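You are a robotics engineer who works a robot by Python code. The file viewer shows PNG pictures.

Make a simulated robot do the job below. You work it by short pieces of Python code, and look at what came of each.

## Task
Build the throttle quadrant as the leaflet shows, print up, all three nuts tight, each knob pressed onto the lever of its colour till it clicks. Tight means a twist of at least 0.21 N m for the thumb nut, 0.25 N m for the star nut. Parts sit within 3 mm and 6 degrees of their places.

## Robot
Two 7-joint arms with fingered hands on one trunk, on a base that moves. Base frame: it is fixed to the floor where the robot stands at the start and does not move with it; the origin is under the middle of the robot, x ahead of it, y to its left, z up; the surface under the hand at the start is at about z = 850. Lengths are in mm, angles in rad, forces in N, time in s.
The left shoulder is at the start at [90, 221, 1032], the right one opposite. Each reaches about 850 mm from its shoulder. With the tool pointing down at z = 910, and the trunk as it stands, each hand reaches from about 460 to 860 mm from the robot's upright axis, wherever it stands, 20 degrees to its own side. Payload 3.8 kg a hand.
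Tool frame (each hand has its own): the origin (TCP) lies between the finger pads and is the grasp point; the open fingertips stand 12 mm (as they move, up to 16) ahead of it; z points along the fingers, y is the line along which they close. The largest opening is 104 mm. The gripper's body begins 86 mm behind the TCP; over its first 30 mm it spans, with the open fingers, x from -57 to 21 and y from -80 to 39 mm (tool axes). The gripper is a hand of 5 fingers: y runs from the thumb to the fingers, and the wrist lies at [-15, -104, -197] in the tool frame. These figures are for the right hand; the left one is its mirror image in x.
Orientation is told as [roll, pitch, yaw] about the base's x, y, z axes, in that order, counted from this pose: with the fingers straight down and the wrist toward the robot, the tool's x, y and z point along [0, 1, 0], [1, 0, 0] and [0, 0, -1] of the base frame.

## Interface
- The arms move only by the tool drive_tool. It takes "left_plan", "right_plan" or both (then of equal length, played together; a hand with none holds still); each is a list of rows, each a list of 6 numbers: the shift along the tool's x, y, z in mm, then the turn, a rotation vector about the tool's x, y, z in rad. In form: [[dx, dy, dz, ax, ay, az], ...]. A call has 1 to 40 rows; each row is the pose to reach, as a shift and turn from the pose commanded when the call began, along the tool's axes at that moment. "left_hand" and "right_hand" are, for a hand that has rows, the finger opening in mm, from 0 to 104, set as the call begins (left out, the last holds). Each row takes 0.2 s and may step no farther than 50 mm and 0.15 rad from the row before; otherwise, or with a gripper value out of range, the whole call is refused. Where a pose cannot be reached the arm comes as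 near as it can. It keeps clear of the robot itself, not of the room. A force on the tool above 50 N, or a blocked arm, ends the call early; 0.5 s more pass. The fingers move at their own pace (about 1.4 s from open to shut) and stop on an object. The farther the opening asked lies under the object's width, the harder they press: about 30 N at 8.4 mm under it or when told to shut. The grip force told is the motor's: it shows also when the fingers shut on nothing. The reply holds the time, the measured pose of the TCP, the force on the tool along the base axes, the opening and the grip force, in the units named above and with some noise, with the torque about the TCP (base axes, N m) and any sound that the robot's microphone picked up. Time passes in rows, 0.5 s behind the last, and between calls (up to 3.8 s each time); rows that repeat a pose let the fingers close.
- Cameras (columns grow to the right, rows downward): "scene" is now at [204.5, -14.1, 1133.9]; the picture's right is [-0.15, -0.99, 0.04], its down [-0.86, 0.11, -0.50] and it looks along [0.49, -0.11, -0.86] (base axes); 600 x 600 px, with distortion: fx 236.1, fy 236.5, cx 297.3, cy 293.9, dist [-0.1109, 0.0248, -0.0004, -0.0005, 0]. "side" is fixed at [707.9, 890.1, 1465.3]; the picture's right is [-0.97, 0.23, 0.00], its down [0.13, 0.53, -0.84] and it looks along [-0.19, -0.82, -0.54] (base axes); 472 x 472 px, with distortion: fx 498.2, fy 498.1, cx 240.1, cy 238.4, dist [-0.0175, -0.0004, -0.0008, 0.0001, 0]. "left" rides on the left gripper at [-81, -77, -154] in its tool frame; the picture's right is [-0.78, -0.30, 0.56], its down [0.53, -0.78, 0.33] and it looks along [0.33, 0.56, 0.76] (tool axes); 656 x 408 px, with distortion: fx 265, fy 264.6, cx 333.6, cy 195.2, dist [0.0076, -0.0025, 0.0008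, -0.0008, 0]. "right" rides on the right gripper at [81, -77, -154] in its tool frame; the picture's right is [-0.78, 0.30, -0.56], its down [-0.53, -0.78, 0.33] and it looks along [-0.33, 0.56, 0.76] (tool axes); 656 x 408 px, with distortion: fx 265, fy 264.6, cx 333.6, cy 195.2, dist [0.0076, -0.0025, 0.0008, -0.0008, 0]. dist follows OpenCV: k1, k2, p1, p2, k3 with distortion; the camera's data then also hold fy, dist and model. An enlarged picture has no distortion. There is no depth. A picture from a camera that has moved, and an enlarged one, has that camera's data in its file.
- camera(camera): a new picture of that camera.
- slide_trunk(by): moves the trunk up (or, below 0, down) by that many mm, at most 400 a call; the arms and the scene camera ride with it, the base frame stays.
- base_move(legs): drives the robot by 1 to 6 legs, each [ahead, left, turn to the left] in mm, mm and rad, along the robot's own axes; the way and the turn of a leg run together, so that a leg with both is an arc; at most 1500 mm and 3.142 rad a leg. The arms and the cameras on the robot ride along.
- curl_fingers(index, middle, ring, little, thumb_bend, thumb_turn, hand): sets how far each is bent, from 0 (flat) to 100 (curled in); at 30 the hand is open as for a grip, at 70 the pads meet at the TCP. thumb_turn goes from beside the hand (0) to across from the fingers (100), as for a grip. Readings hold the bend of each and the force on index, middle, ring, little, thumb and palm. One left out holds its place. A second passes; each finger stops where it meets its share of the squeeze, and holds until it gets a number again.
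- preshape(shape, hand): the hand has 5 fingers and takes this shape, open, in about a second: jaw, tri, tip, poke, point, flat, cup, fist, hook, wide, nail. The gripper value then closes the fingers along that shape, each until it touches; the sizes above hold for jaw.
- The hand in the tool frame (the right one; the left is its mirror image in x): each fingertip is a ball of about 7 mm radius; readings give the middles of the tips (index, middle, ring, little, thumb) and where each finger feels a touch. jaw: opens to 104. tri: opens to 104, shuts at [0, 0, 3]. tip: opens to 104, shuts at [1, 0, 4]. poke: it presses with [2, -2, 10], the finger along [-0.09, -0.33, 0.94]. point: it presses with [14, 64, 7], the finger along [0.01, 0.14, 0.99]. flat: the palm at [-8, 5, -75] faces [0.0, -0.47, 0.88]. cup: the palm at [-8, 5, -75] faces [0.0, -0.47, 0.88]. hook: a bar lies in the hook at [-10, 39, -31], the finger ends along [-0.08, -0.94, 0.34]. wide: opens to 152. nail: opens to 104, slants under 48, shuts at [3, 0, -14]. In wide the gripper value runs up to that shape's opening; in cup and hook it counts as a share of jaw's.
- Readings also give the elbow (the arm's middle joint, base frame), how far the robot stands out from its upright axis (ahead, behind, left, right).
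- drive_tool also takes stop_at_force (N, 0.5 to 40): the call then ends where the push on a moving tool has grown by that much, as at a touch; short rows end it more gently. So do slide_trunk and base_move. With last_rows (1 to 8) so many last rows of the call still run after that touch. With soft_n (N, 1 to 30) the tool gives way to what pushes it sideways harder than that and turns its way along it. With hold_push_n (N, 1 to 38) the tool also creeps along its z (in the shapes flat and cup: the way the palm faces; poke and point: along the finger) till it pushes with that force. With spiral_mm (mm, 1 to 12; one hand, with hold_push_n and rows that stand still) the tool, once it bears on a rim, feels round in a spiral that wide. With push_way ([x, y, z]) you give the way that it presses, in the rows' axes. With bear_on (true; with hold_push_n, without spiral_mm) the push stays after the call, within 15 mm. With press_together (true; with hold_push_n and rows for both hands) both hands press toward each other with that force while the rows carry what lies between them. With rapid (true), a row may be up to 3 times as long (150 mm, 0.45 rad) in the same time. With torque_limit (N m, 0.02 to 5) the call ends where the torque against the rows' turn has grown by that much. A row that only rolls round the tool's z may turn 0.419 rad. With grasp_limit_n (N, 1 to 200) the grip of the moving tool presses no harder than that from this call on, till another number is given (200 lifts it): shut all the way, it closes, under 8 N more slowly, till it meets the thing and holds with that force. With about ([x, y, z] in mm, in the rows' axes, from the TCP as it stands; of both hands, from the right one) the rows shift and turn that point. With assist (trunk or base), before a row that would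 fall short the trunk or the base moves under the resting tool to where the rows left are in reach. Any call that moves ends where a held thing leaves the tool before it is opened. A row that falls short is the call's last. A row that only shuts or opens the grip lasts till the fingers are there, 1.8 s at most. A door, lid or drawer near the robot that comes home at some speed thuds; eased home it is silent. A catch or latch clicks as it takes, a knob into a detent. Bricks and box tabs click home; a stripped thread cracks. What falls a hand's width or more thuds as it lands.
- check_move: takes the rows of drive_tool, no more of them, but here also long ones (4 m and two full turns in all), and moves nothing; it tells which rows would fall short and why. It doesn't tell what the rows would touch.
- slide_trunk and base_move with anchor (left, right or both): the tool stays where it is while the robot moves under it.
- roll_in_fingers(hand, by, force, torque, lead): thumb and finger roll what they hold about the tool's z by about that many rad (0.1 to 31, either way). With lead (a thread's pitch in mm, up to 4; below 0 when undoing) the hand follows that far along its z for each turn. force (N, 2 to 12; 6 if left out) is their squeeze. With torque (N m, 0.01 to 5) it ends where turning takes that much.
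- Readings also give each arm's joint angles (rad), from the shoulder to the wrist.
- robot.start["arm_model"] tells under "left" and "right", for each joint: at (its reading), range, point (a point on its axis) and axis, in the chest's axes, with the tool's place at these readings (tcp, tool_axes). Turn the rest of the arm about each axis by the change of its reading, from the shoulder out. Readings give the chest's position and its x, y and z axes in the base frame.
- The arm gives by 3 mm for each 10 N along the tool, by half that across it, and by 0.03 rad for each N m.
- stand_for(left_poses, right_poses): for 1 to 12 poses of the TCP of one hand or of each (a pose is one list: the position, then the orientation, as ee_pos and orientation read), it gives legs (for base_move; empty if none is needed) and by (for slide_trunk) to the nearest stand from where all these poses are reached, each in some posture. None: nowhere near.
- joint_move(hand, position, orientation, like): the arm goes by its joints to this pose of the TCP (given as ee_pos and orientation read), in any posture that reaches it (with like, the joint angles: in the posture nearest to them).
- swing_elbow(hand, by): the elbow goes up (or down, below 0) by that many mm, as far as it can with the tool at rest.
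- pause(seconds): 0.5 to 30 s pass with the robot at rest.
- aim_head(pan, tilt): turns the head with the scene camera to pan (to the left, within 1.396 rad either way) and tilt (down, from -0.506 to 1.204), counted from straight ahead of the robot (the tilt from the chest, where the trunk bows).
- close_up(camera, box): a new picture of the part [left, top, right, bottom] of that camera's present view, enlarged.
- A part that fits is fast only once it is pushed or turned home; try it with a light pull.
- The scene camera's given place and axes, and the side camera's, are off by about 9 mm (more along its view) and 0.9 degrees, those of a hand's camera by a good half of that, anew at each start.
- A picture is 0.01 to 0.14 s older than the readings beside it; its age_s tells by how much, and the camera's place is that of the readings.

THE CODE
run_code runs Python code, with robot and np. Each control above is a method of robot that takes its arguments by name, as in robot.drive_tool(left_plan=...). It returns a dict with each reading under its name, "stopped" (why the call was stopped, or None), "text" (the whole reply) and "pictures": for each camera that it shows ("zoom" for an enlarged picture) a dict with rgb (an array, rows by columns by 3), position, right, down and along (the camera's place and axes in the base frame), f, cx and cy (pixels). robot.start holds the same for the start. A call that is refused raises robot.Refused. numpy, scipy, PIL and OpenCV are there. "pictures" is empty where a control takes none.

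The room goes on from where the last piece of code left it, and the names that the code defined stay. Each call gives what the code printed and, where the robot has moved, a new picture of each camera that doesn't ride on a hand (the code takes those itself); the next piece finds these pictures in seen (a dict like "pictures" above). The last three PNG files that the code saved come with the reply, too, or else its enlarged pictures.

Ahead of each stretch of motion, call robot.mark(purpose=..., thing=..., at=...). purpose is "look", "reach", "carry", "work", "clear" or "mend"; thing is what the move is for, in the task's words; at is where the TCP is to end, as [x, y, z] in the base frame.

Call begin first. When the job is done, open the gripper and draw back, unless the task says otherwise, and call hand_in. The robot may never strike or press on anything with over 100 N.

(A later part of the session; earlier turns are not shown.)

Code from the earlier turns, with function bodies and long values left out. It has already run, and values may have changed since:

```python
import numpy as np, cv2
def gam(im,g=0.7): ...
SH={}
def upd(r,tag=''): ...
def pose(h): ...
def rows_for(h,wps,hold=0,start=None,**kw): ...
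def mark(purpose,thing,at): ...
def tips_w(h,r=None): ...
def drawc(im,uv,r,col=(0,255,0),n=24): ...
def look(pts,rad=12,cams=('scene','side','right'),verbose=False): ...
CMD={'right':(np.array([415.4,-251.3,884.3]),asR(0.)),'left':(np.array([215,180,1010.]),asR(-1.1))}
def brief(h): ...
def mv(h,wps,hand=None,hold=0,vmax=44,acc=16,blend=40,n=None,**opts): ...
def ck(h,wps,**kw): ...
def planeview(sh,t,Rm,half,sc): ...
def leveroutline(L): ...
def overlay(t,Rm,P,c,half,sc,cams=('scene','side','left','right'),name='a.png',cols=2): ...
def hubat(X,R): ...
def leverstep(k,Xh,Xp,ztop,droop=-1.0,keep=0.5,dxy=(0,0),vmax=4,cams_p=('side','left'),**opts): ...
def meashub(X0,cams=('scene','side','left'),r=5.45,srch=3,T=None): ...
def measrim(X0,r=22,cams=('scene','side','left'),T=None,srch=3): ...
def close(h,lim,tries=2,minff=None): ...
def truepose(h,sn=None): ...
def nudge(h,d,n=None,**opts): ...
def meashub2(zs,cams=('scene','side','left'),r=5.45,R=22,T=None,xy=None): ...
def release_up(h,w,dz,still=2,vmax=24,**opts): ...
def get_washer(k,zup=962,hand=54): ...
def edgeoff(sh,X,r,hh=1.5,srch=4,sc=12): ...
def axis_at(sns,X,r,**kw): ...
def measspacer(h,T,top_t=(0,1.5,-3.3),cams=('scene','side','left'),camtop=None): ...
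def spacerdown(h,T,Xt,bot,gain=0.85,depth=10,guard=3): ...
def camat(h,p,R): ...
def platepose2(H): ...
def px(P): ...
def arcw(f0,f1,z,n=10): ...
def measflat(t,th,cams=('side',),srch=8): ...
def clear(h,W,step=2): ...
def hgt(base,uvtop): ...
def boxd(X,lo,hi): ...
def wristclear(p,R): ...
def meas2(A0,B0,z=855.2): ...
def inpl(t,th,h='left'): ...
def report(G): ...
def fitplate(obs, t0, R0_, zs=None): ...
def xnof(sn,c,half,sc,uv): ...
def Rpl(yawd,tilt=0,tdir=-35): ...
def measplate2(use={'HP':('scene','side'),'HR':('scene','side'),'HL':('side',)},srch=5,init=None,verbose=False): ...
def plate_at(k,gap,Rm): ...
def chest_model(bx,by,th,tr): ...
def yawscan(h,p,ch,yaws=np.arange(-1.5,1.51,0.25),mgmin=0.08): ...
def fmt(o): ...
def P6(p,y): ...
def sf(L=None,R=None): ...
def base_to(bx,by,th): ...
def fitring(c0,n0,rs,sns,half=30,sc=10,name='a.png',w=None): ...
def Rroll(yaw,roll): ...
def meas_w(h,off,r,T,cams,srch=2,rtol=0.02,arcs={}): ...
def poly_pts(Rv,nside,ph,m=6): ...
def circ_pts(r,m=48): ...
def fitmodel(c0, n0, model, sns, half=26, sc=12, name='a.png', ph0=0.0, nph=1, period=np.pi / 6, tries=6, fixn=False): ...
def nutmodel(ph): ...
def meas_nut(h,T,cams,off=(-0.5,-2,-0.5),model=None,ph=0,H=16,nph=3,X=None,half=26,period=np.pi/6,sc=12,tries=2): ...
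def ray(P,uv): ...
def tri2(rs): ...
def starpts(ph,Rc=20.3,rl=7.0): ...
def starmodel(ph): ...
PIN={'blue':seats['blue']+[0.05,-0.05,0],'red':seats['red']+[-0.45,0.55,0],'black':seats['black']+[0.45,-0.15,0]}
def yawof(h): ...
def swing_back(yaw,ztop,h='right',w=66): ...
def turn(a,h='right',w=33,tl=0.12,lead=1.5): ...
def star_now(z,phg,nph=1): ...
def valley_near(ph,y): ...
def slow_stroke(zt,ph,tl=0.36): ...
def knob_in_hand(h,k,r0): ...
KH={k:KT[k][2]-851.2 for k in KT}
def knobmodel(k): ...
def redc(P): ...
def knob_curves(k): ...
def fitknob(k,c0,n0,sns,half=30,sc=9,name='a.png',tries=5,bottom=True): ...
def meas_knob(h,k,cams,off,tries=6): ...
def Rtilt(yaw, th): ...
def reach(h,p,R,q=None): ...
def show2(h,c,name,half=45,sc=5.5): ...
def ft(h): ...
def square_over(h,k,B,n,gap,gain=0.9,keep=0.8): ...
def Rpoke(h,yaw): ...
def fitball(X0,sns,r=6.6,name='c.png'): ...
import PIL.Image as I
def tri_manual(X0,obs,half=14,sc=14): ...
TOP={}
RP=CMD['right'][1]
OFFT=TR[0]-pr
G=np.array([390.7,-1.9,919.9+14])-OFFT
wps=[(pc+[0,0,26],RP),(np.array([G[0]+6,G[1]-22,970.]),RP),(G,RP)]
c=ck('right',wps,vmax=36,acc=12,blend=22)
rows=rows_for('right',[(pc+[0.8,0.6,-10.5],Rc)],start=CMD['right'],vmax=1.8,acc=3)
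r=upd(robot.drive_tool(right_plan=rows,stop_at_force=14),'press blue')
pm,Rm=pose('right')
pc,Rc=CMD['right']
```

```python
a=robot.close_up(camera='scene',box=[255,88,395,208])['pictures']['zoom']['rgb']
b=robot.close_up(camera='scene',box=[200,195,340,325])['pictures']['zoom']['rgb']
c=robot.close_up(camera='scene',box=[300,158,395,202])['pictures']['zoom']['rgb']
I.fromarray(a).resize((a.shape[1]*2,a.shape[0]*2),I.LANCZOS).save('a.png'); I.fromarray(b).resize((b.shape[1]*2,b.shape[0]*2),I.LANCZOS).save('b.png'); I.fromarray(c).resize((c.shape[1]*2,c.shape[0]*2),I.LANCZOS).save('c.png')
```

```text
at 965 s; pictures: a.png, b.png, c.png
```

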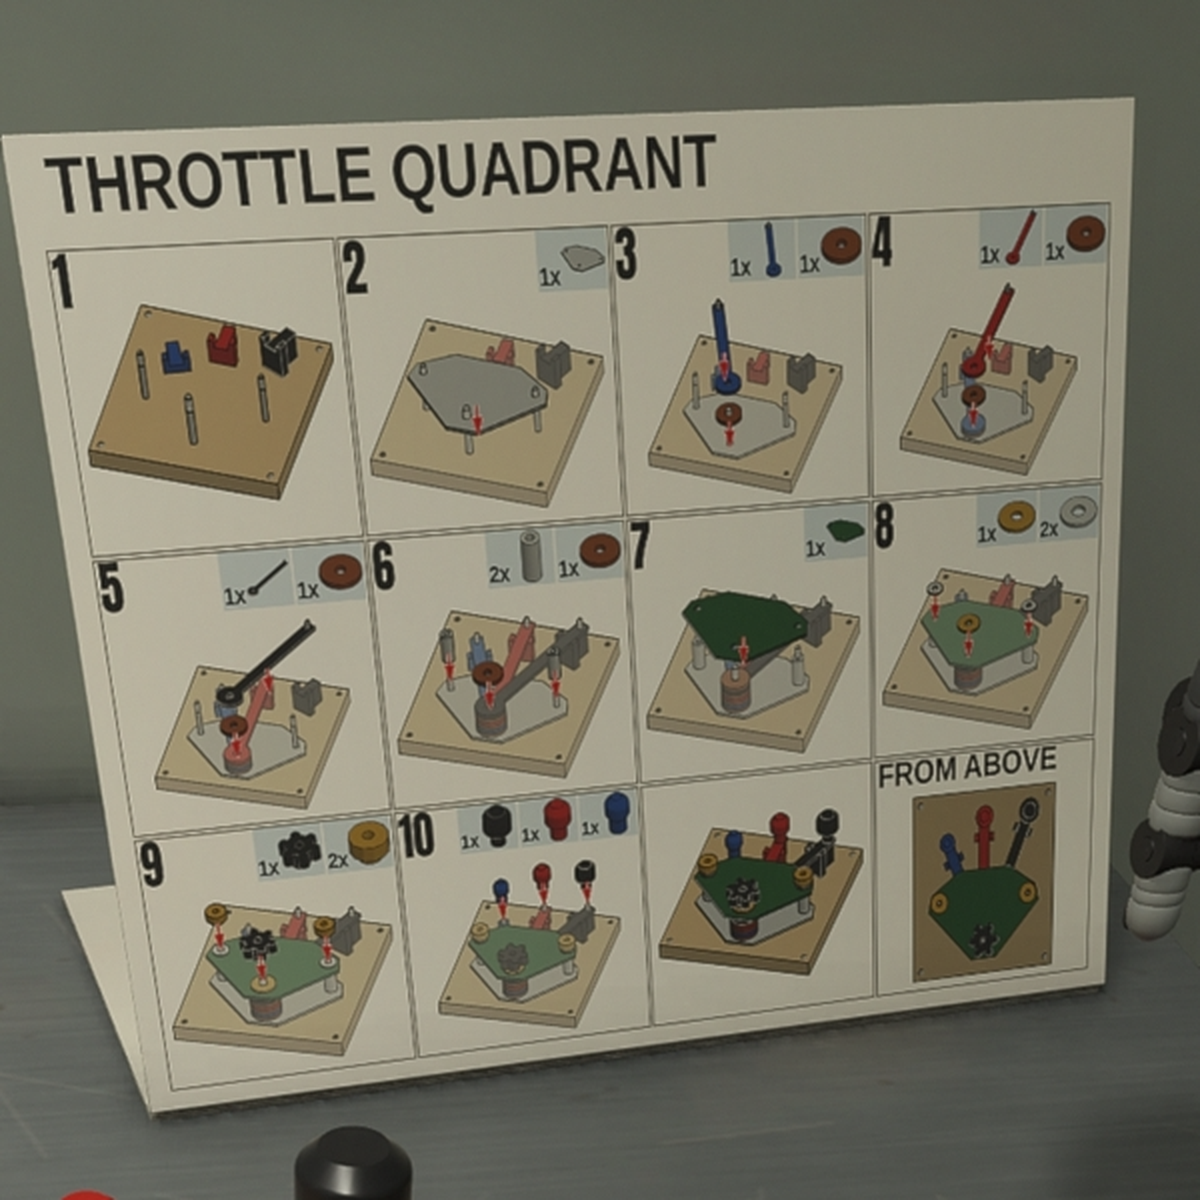

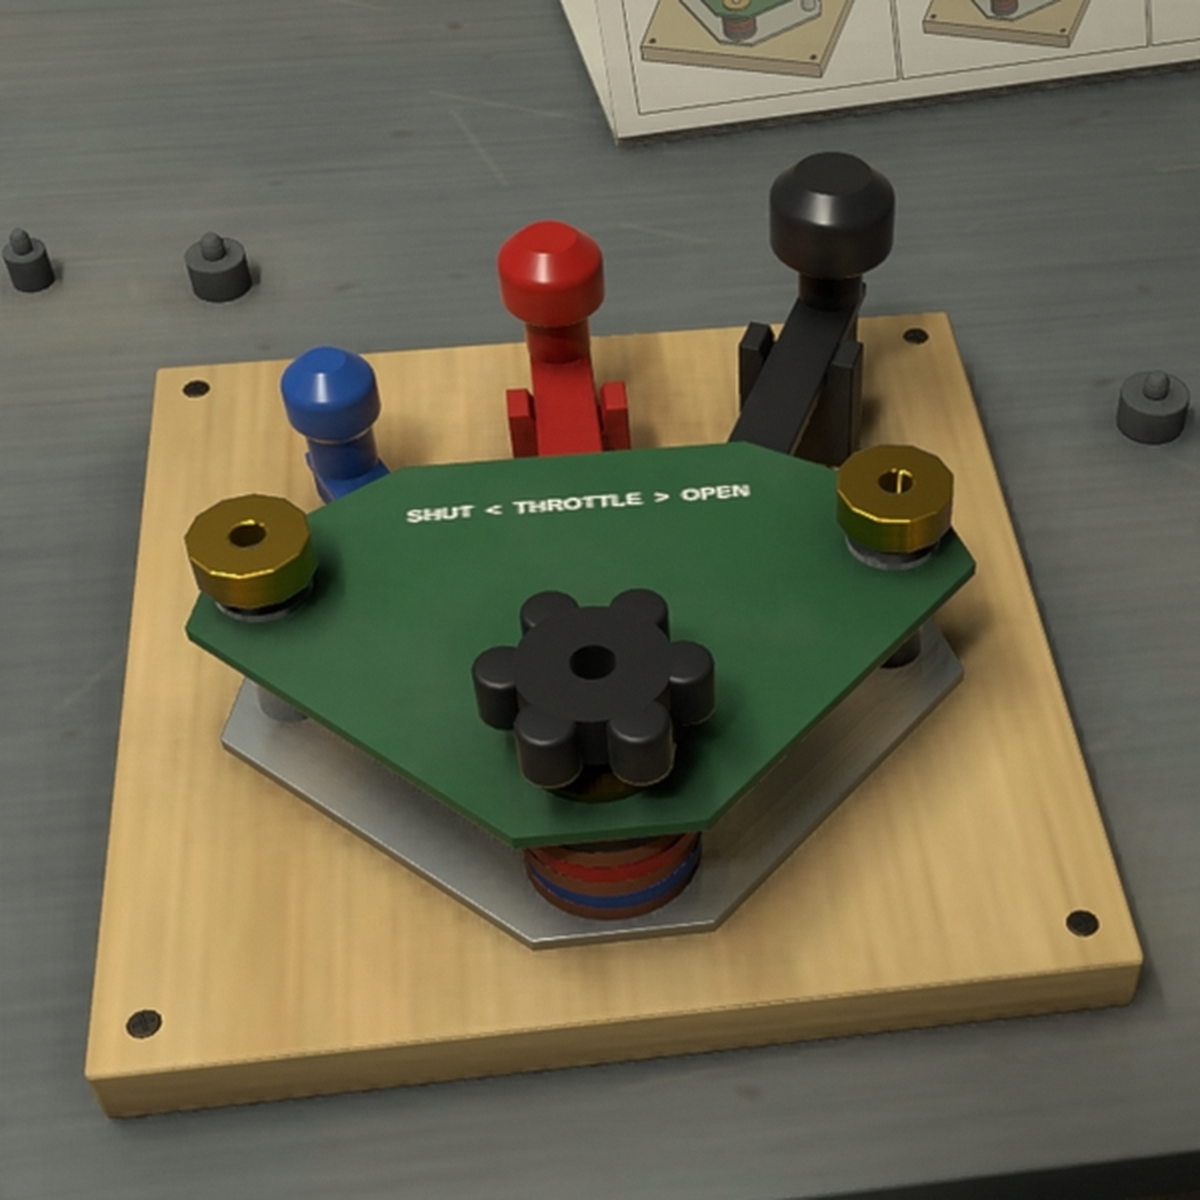

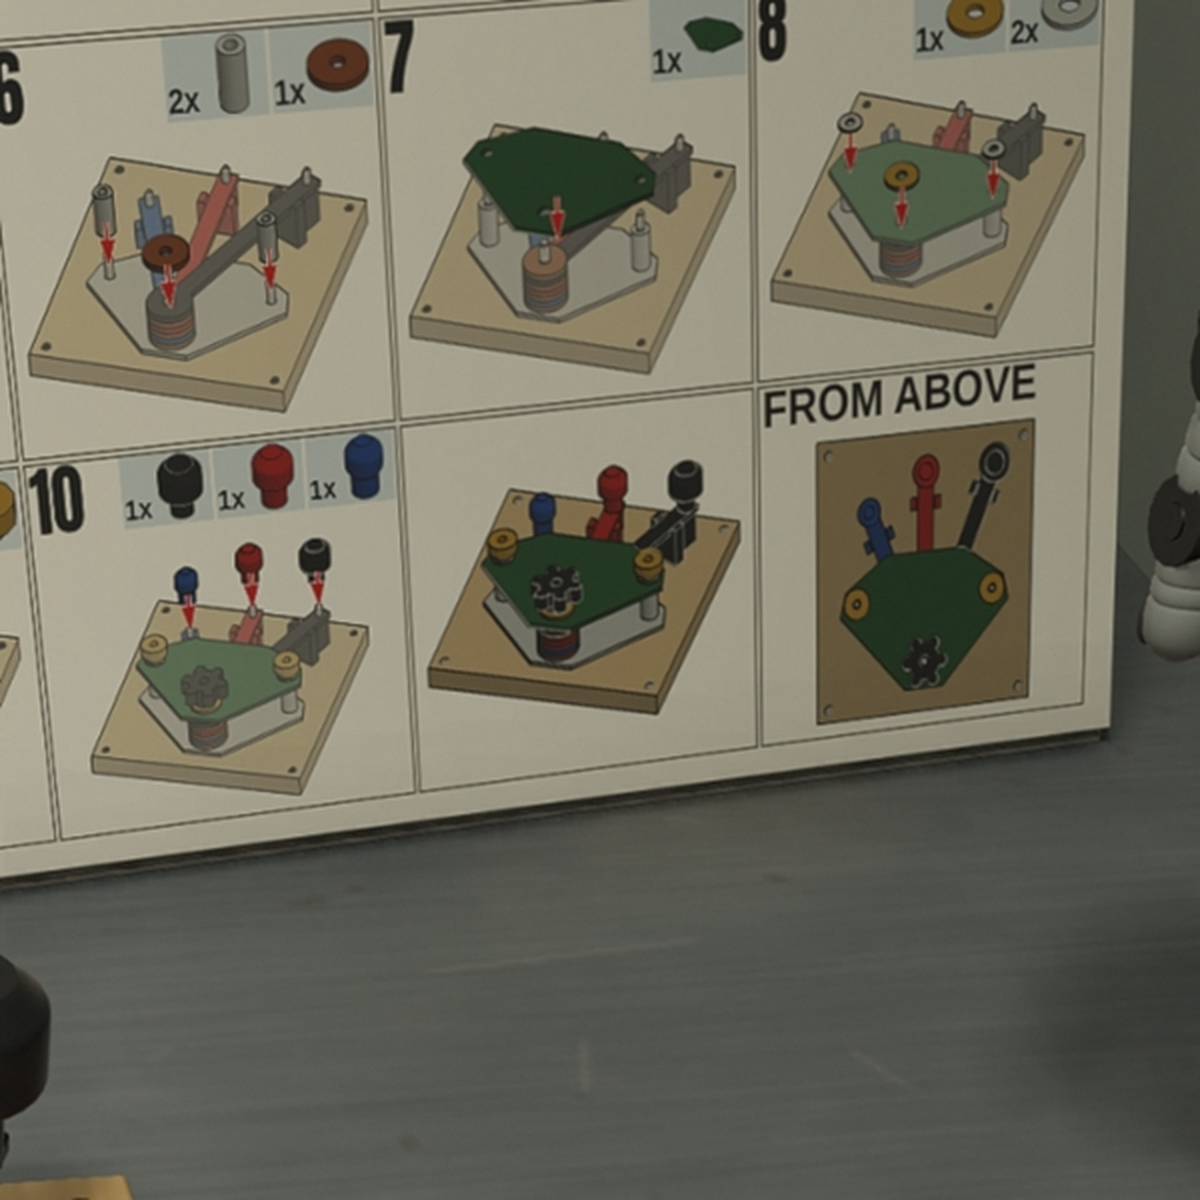

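```python
print(list(SH.keys())[-25:])
pts=[np.array([306.8,12.8,925.]),np.array([244.3,-65.8,930.]),np.array([305.9,-145.2,925.])]
look(pts,30,('scene','side'))
rows_=[]
for sn in ('tscene','tside'):
    rows_.append(np.hstack([gam(SH[sn].facing(P,30,7)[0]) for P in pts]))
I.fromarray(np.vstack(rows_)).save('a.png')
```

```text
['tmpscene', 'tmpside', 'tmpleft', 'side2', 'scene2', 'left2', 'tside', 'tscene', 'aside', 'ascene', 'aleft', 'scene3', 'scene4', 'right4', 'tright', 'tleft', 'left5', 'tmpright', 'tside2', 'F2', 'sk', 'nk', 'rs', 'rd', 'rr']
at 965 s; pictures: a.png
```

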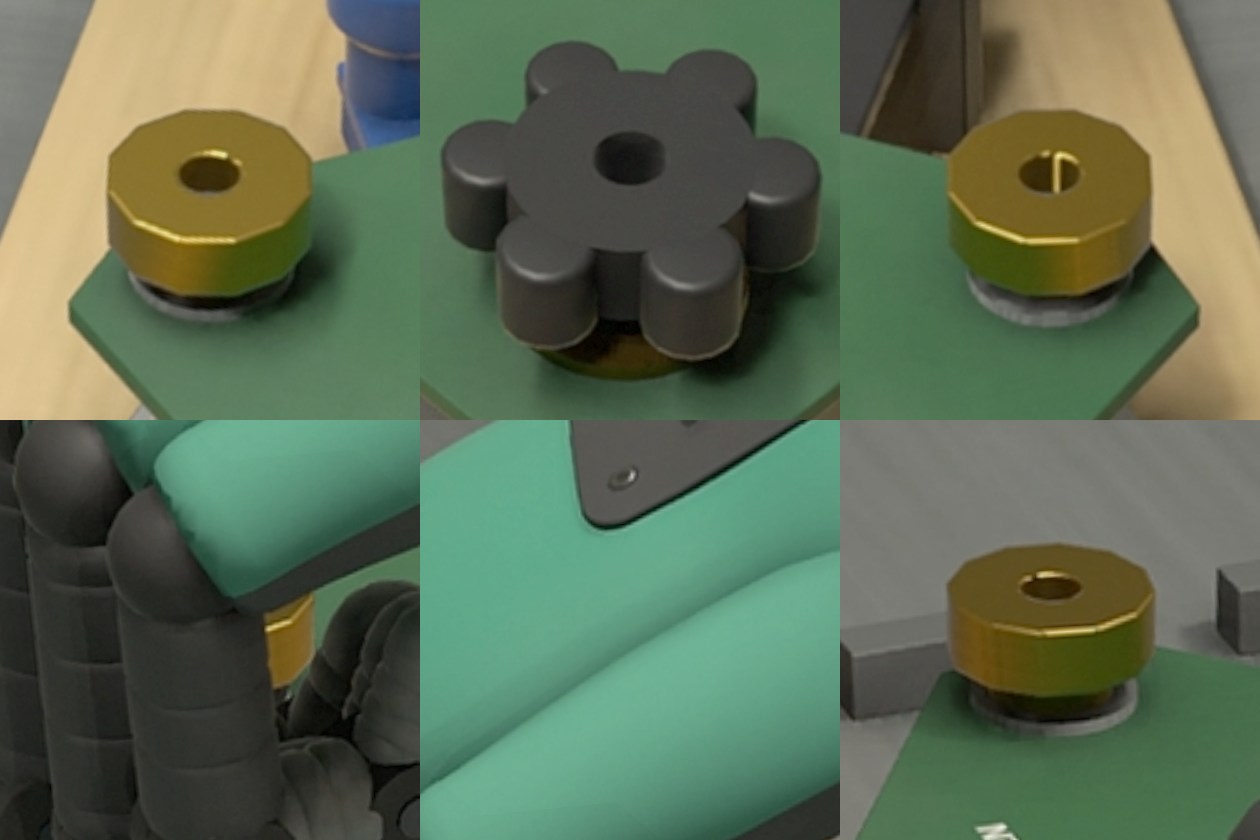

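```python
rows_=[]
for sn in ('F2','sk','nk','rs','rd','rr','tscene'):
    try:
        im=np.hstack([gam(SH[sn].facing(P,30,4)[0]) for P in pts]).copy(); cv2.putText(im,sn,(5,20),0,0.7,(255,0,0),2); rows_.append(im)
    except Exception as e: print(sn,repr(e)[:80])
I.fromarray(np.vstack(rows_)).save('a.png')
```

```text
at 965 s; pictures: a.png
```

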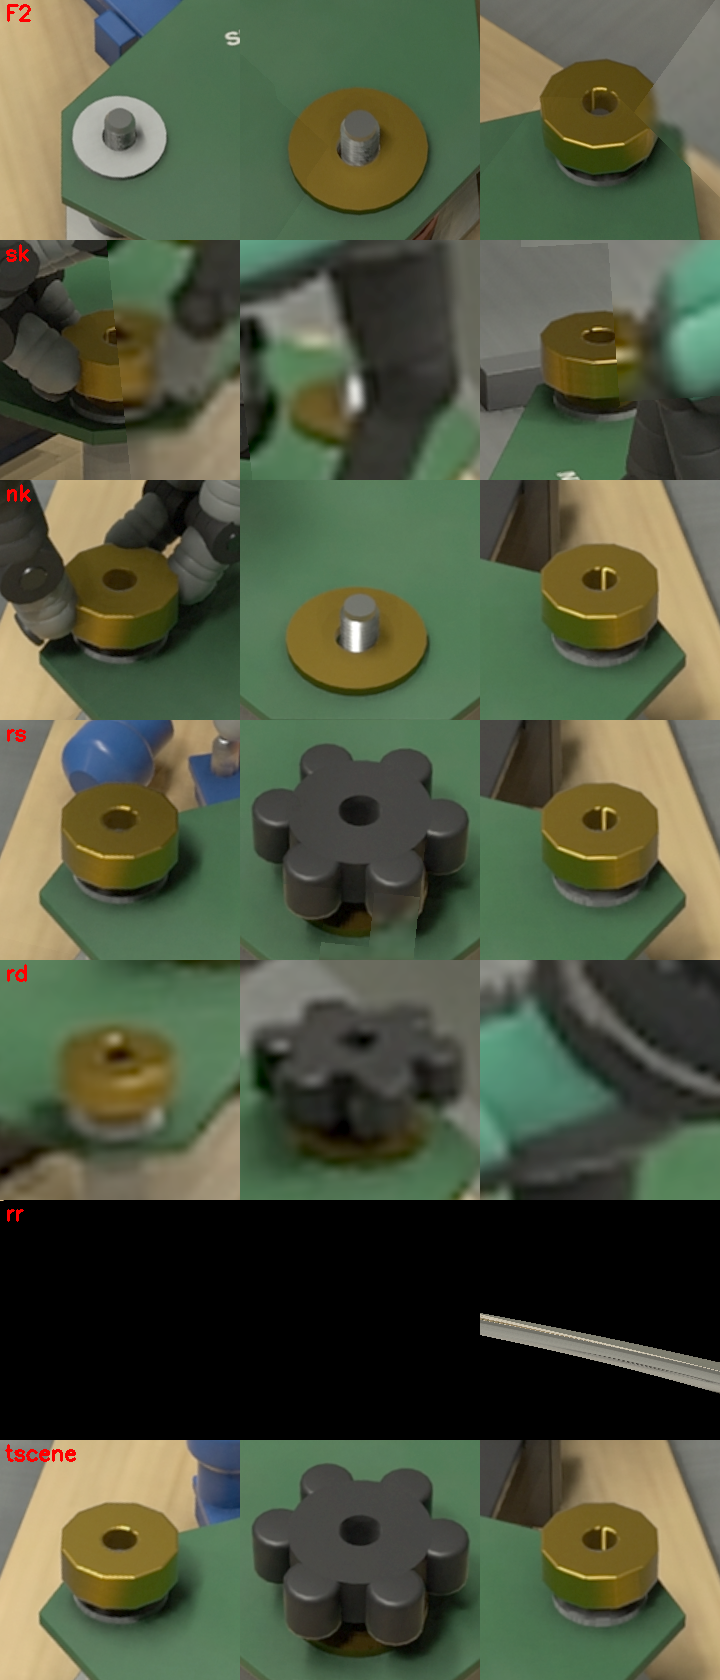

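```python
mark('clear','throttle quadrant',[390,-360,1021])
r=upd(robot.preshape(shape='jaw',hand='right'),'open right'); brief('right'); brief('left')
```

```text
t 966.0 right [389.8, -360.0, 1020.9] [0.095, -0.329, 0.283] F [-0.4, 0.8, 0.1] T [-0.01, -0.02, 0.03] w 92.9 g 0.1 ff [0.1, 0.0, 0.0, 0.0, 0.0, 0.0] elbow [-63.8, -556.8, 1166.1]
t 966.0 left [389.3, 228.4, 1009.5] [-0.003, 0.004, -0.403] F [-0.4, -0.6, -0.5] T [0.0, -0.02, -0.01] w 55.5 g 0.1 ff [0.0, 0.1, 0.0, 0.0, 0.0, 0.1] elbow [-5.6, 401.4, 1162.3]
at 966 s; pictures: scene, side
```

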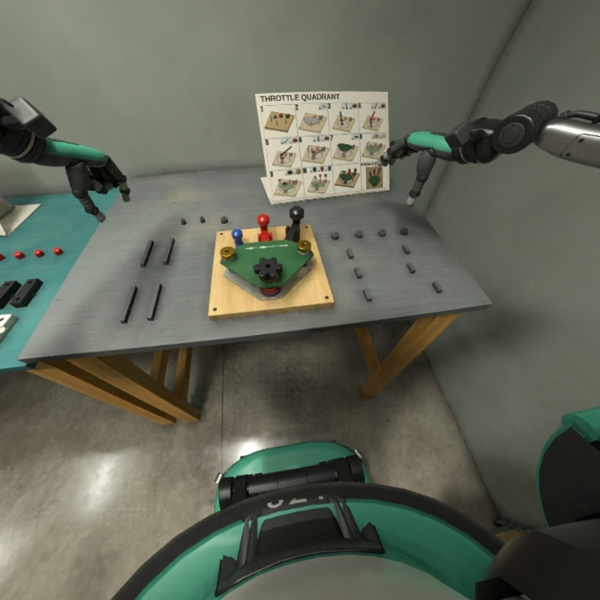

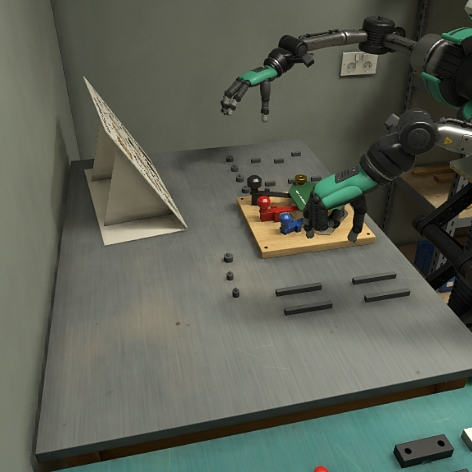

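Request:
hand_in()

```text
Handed in.
```

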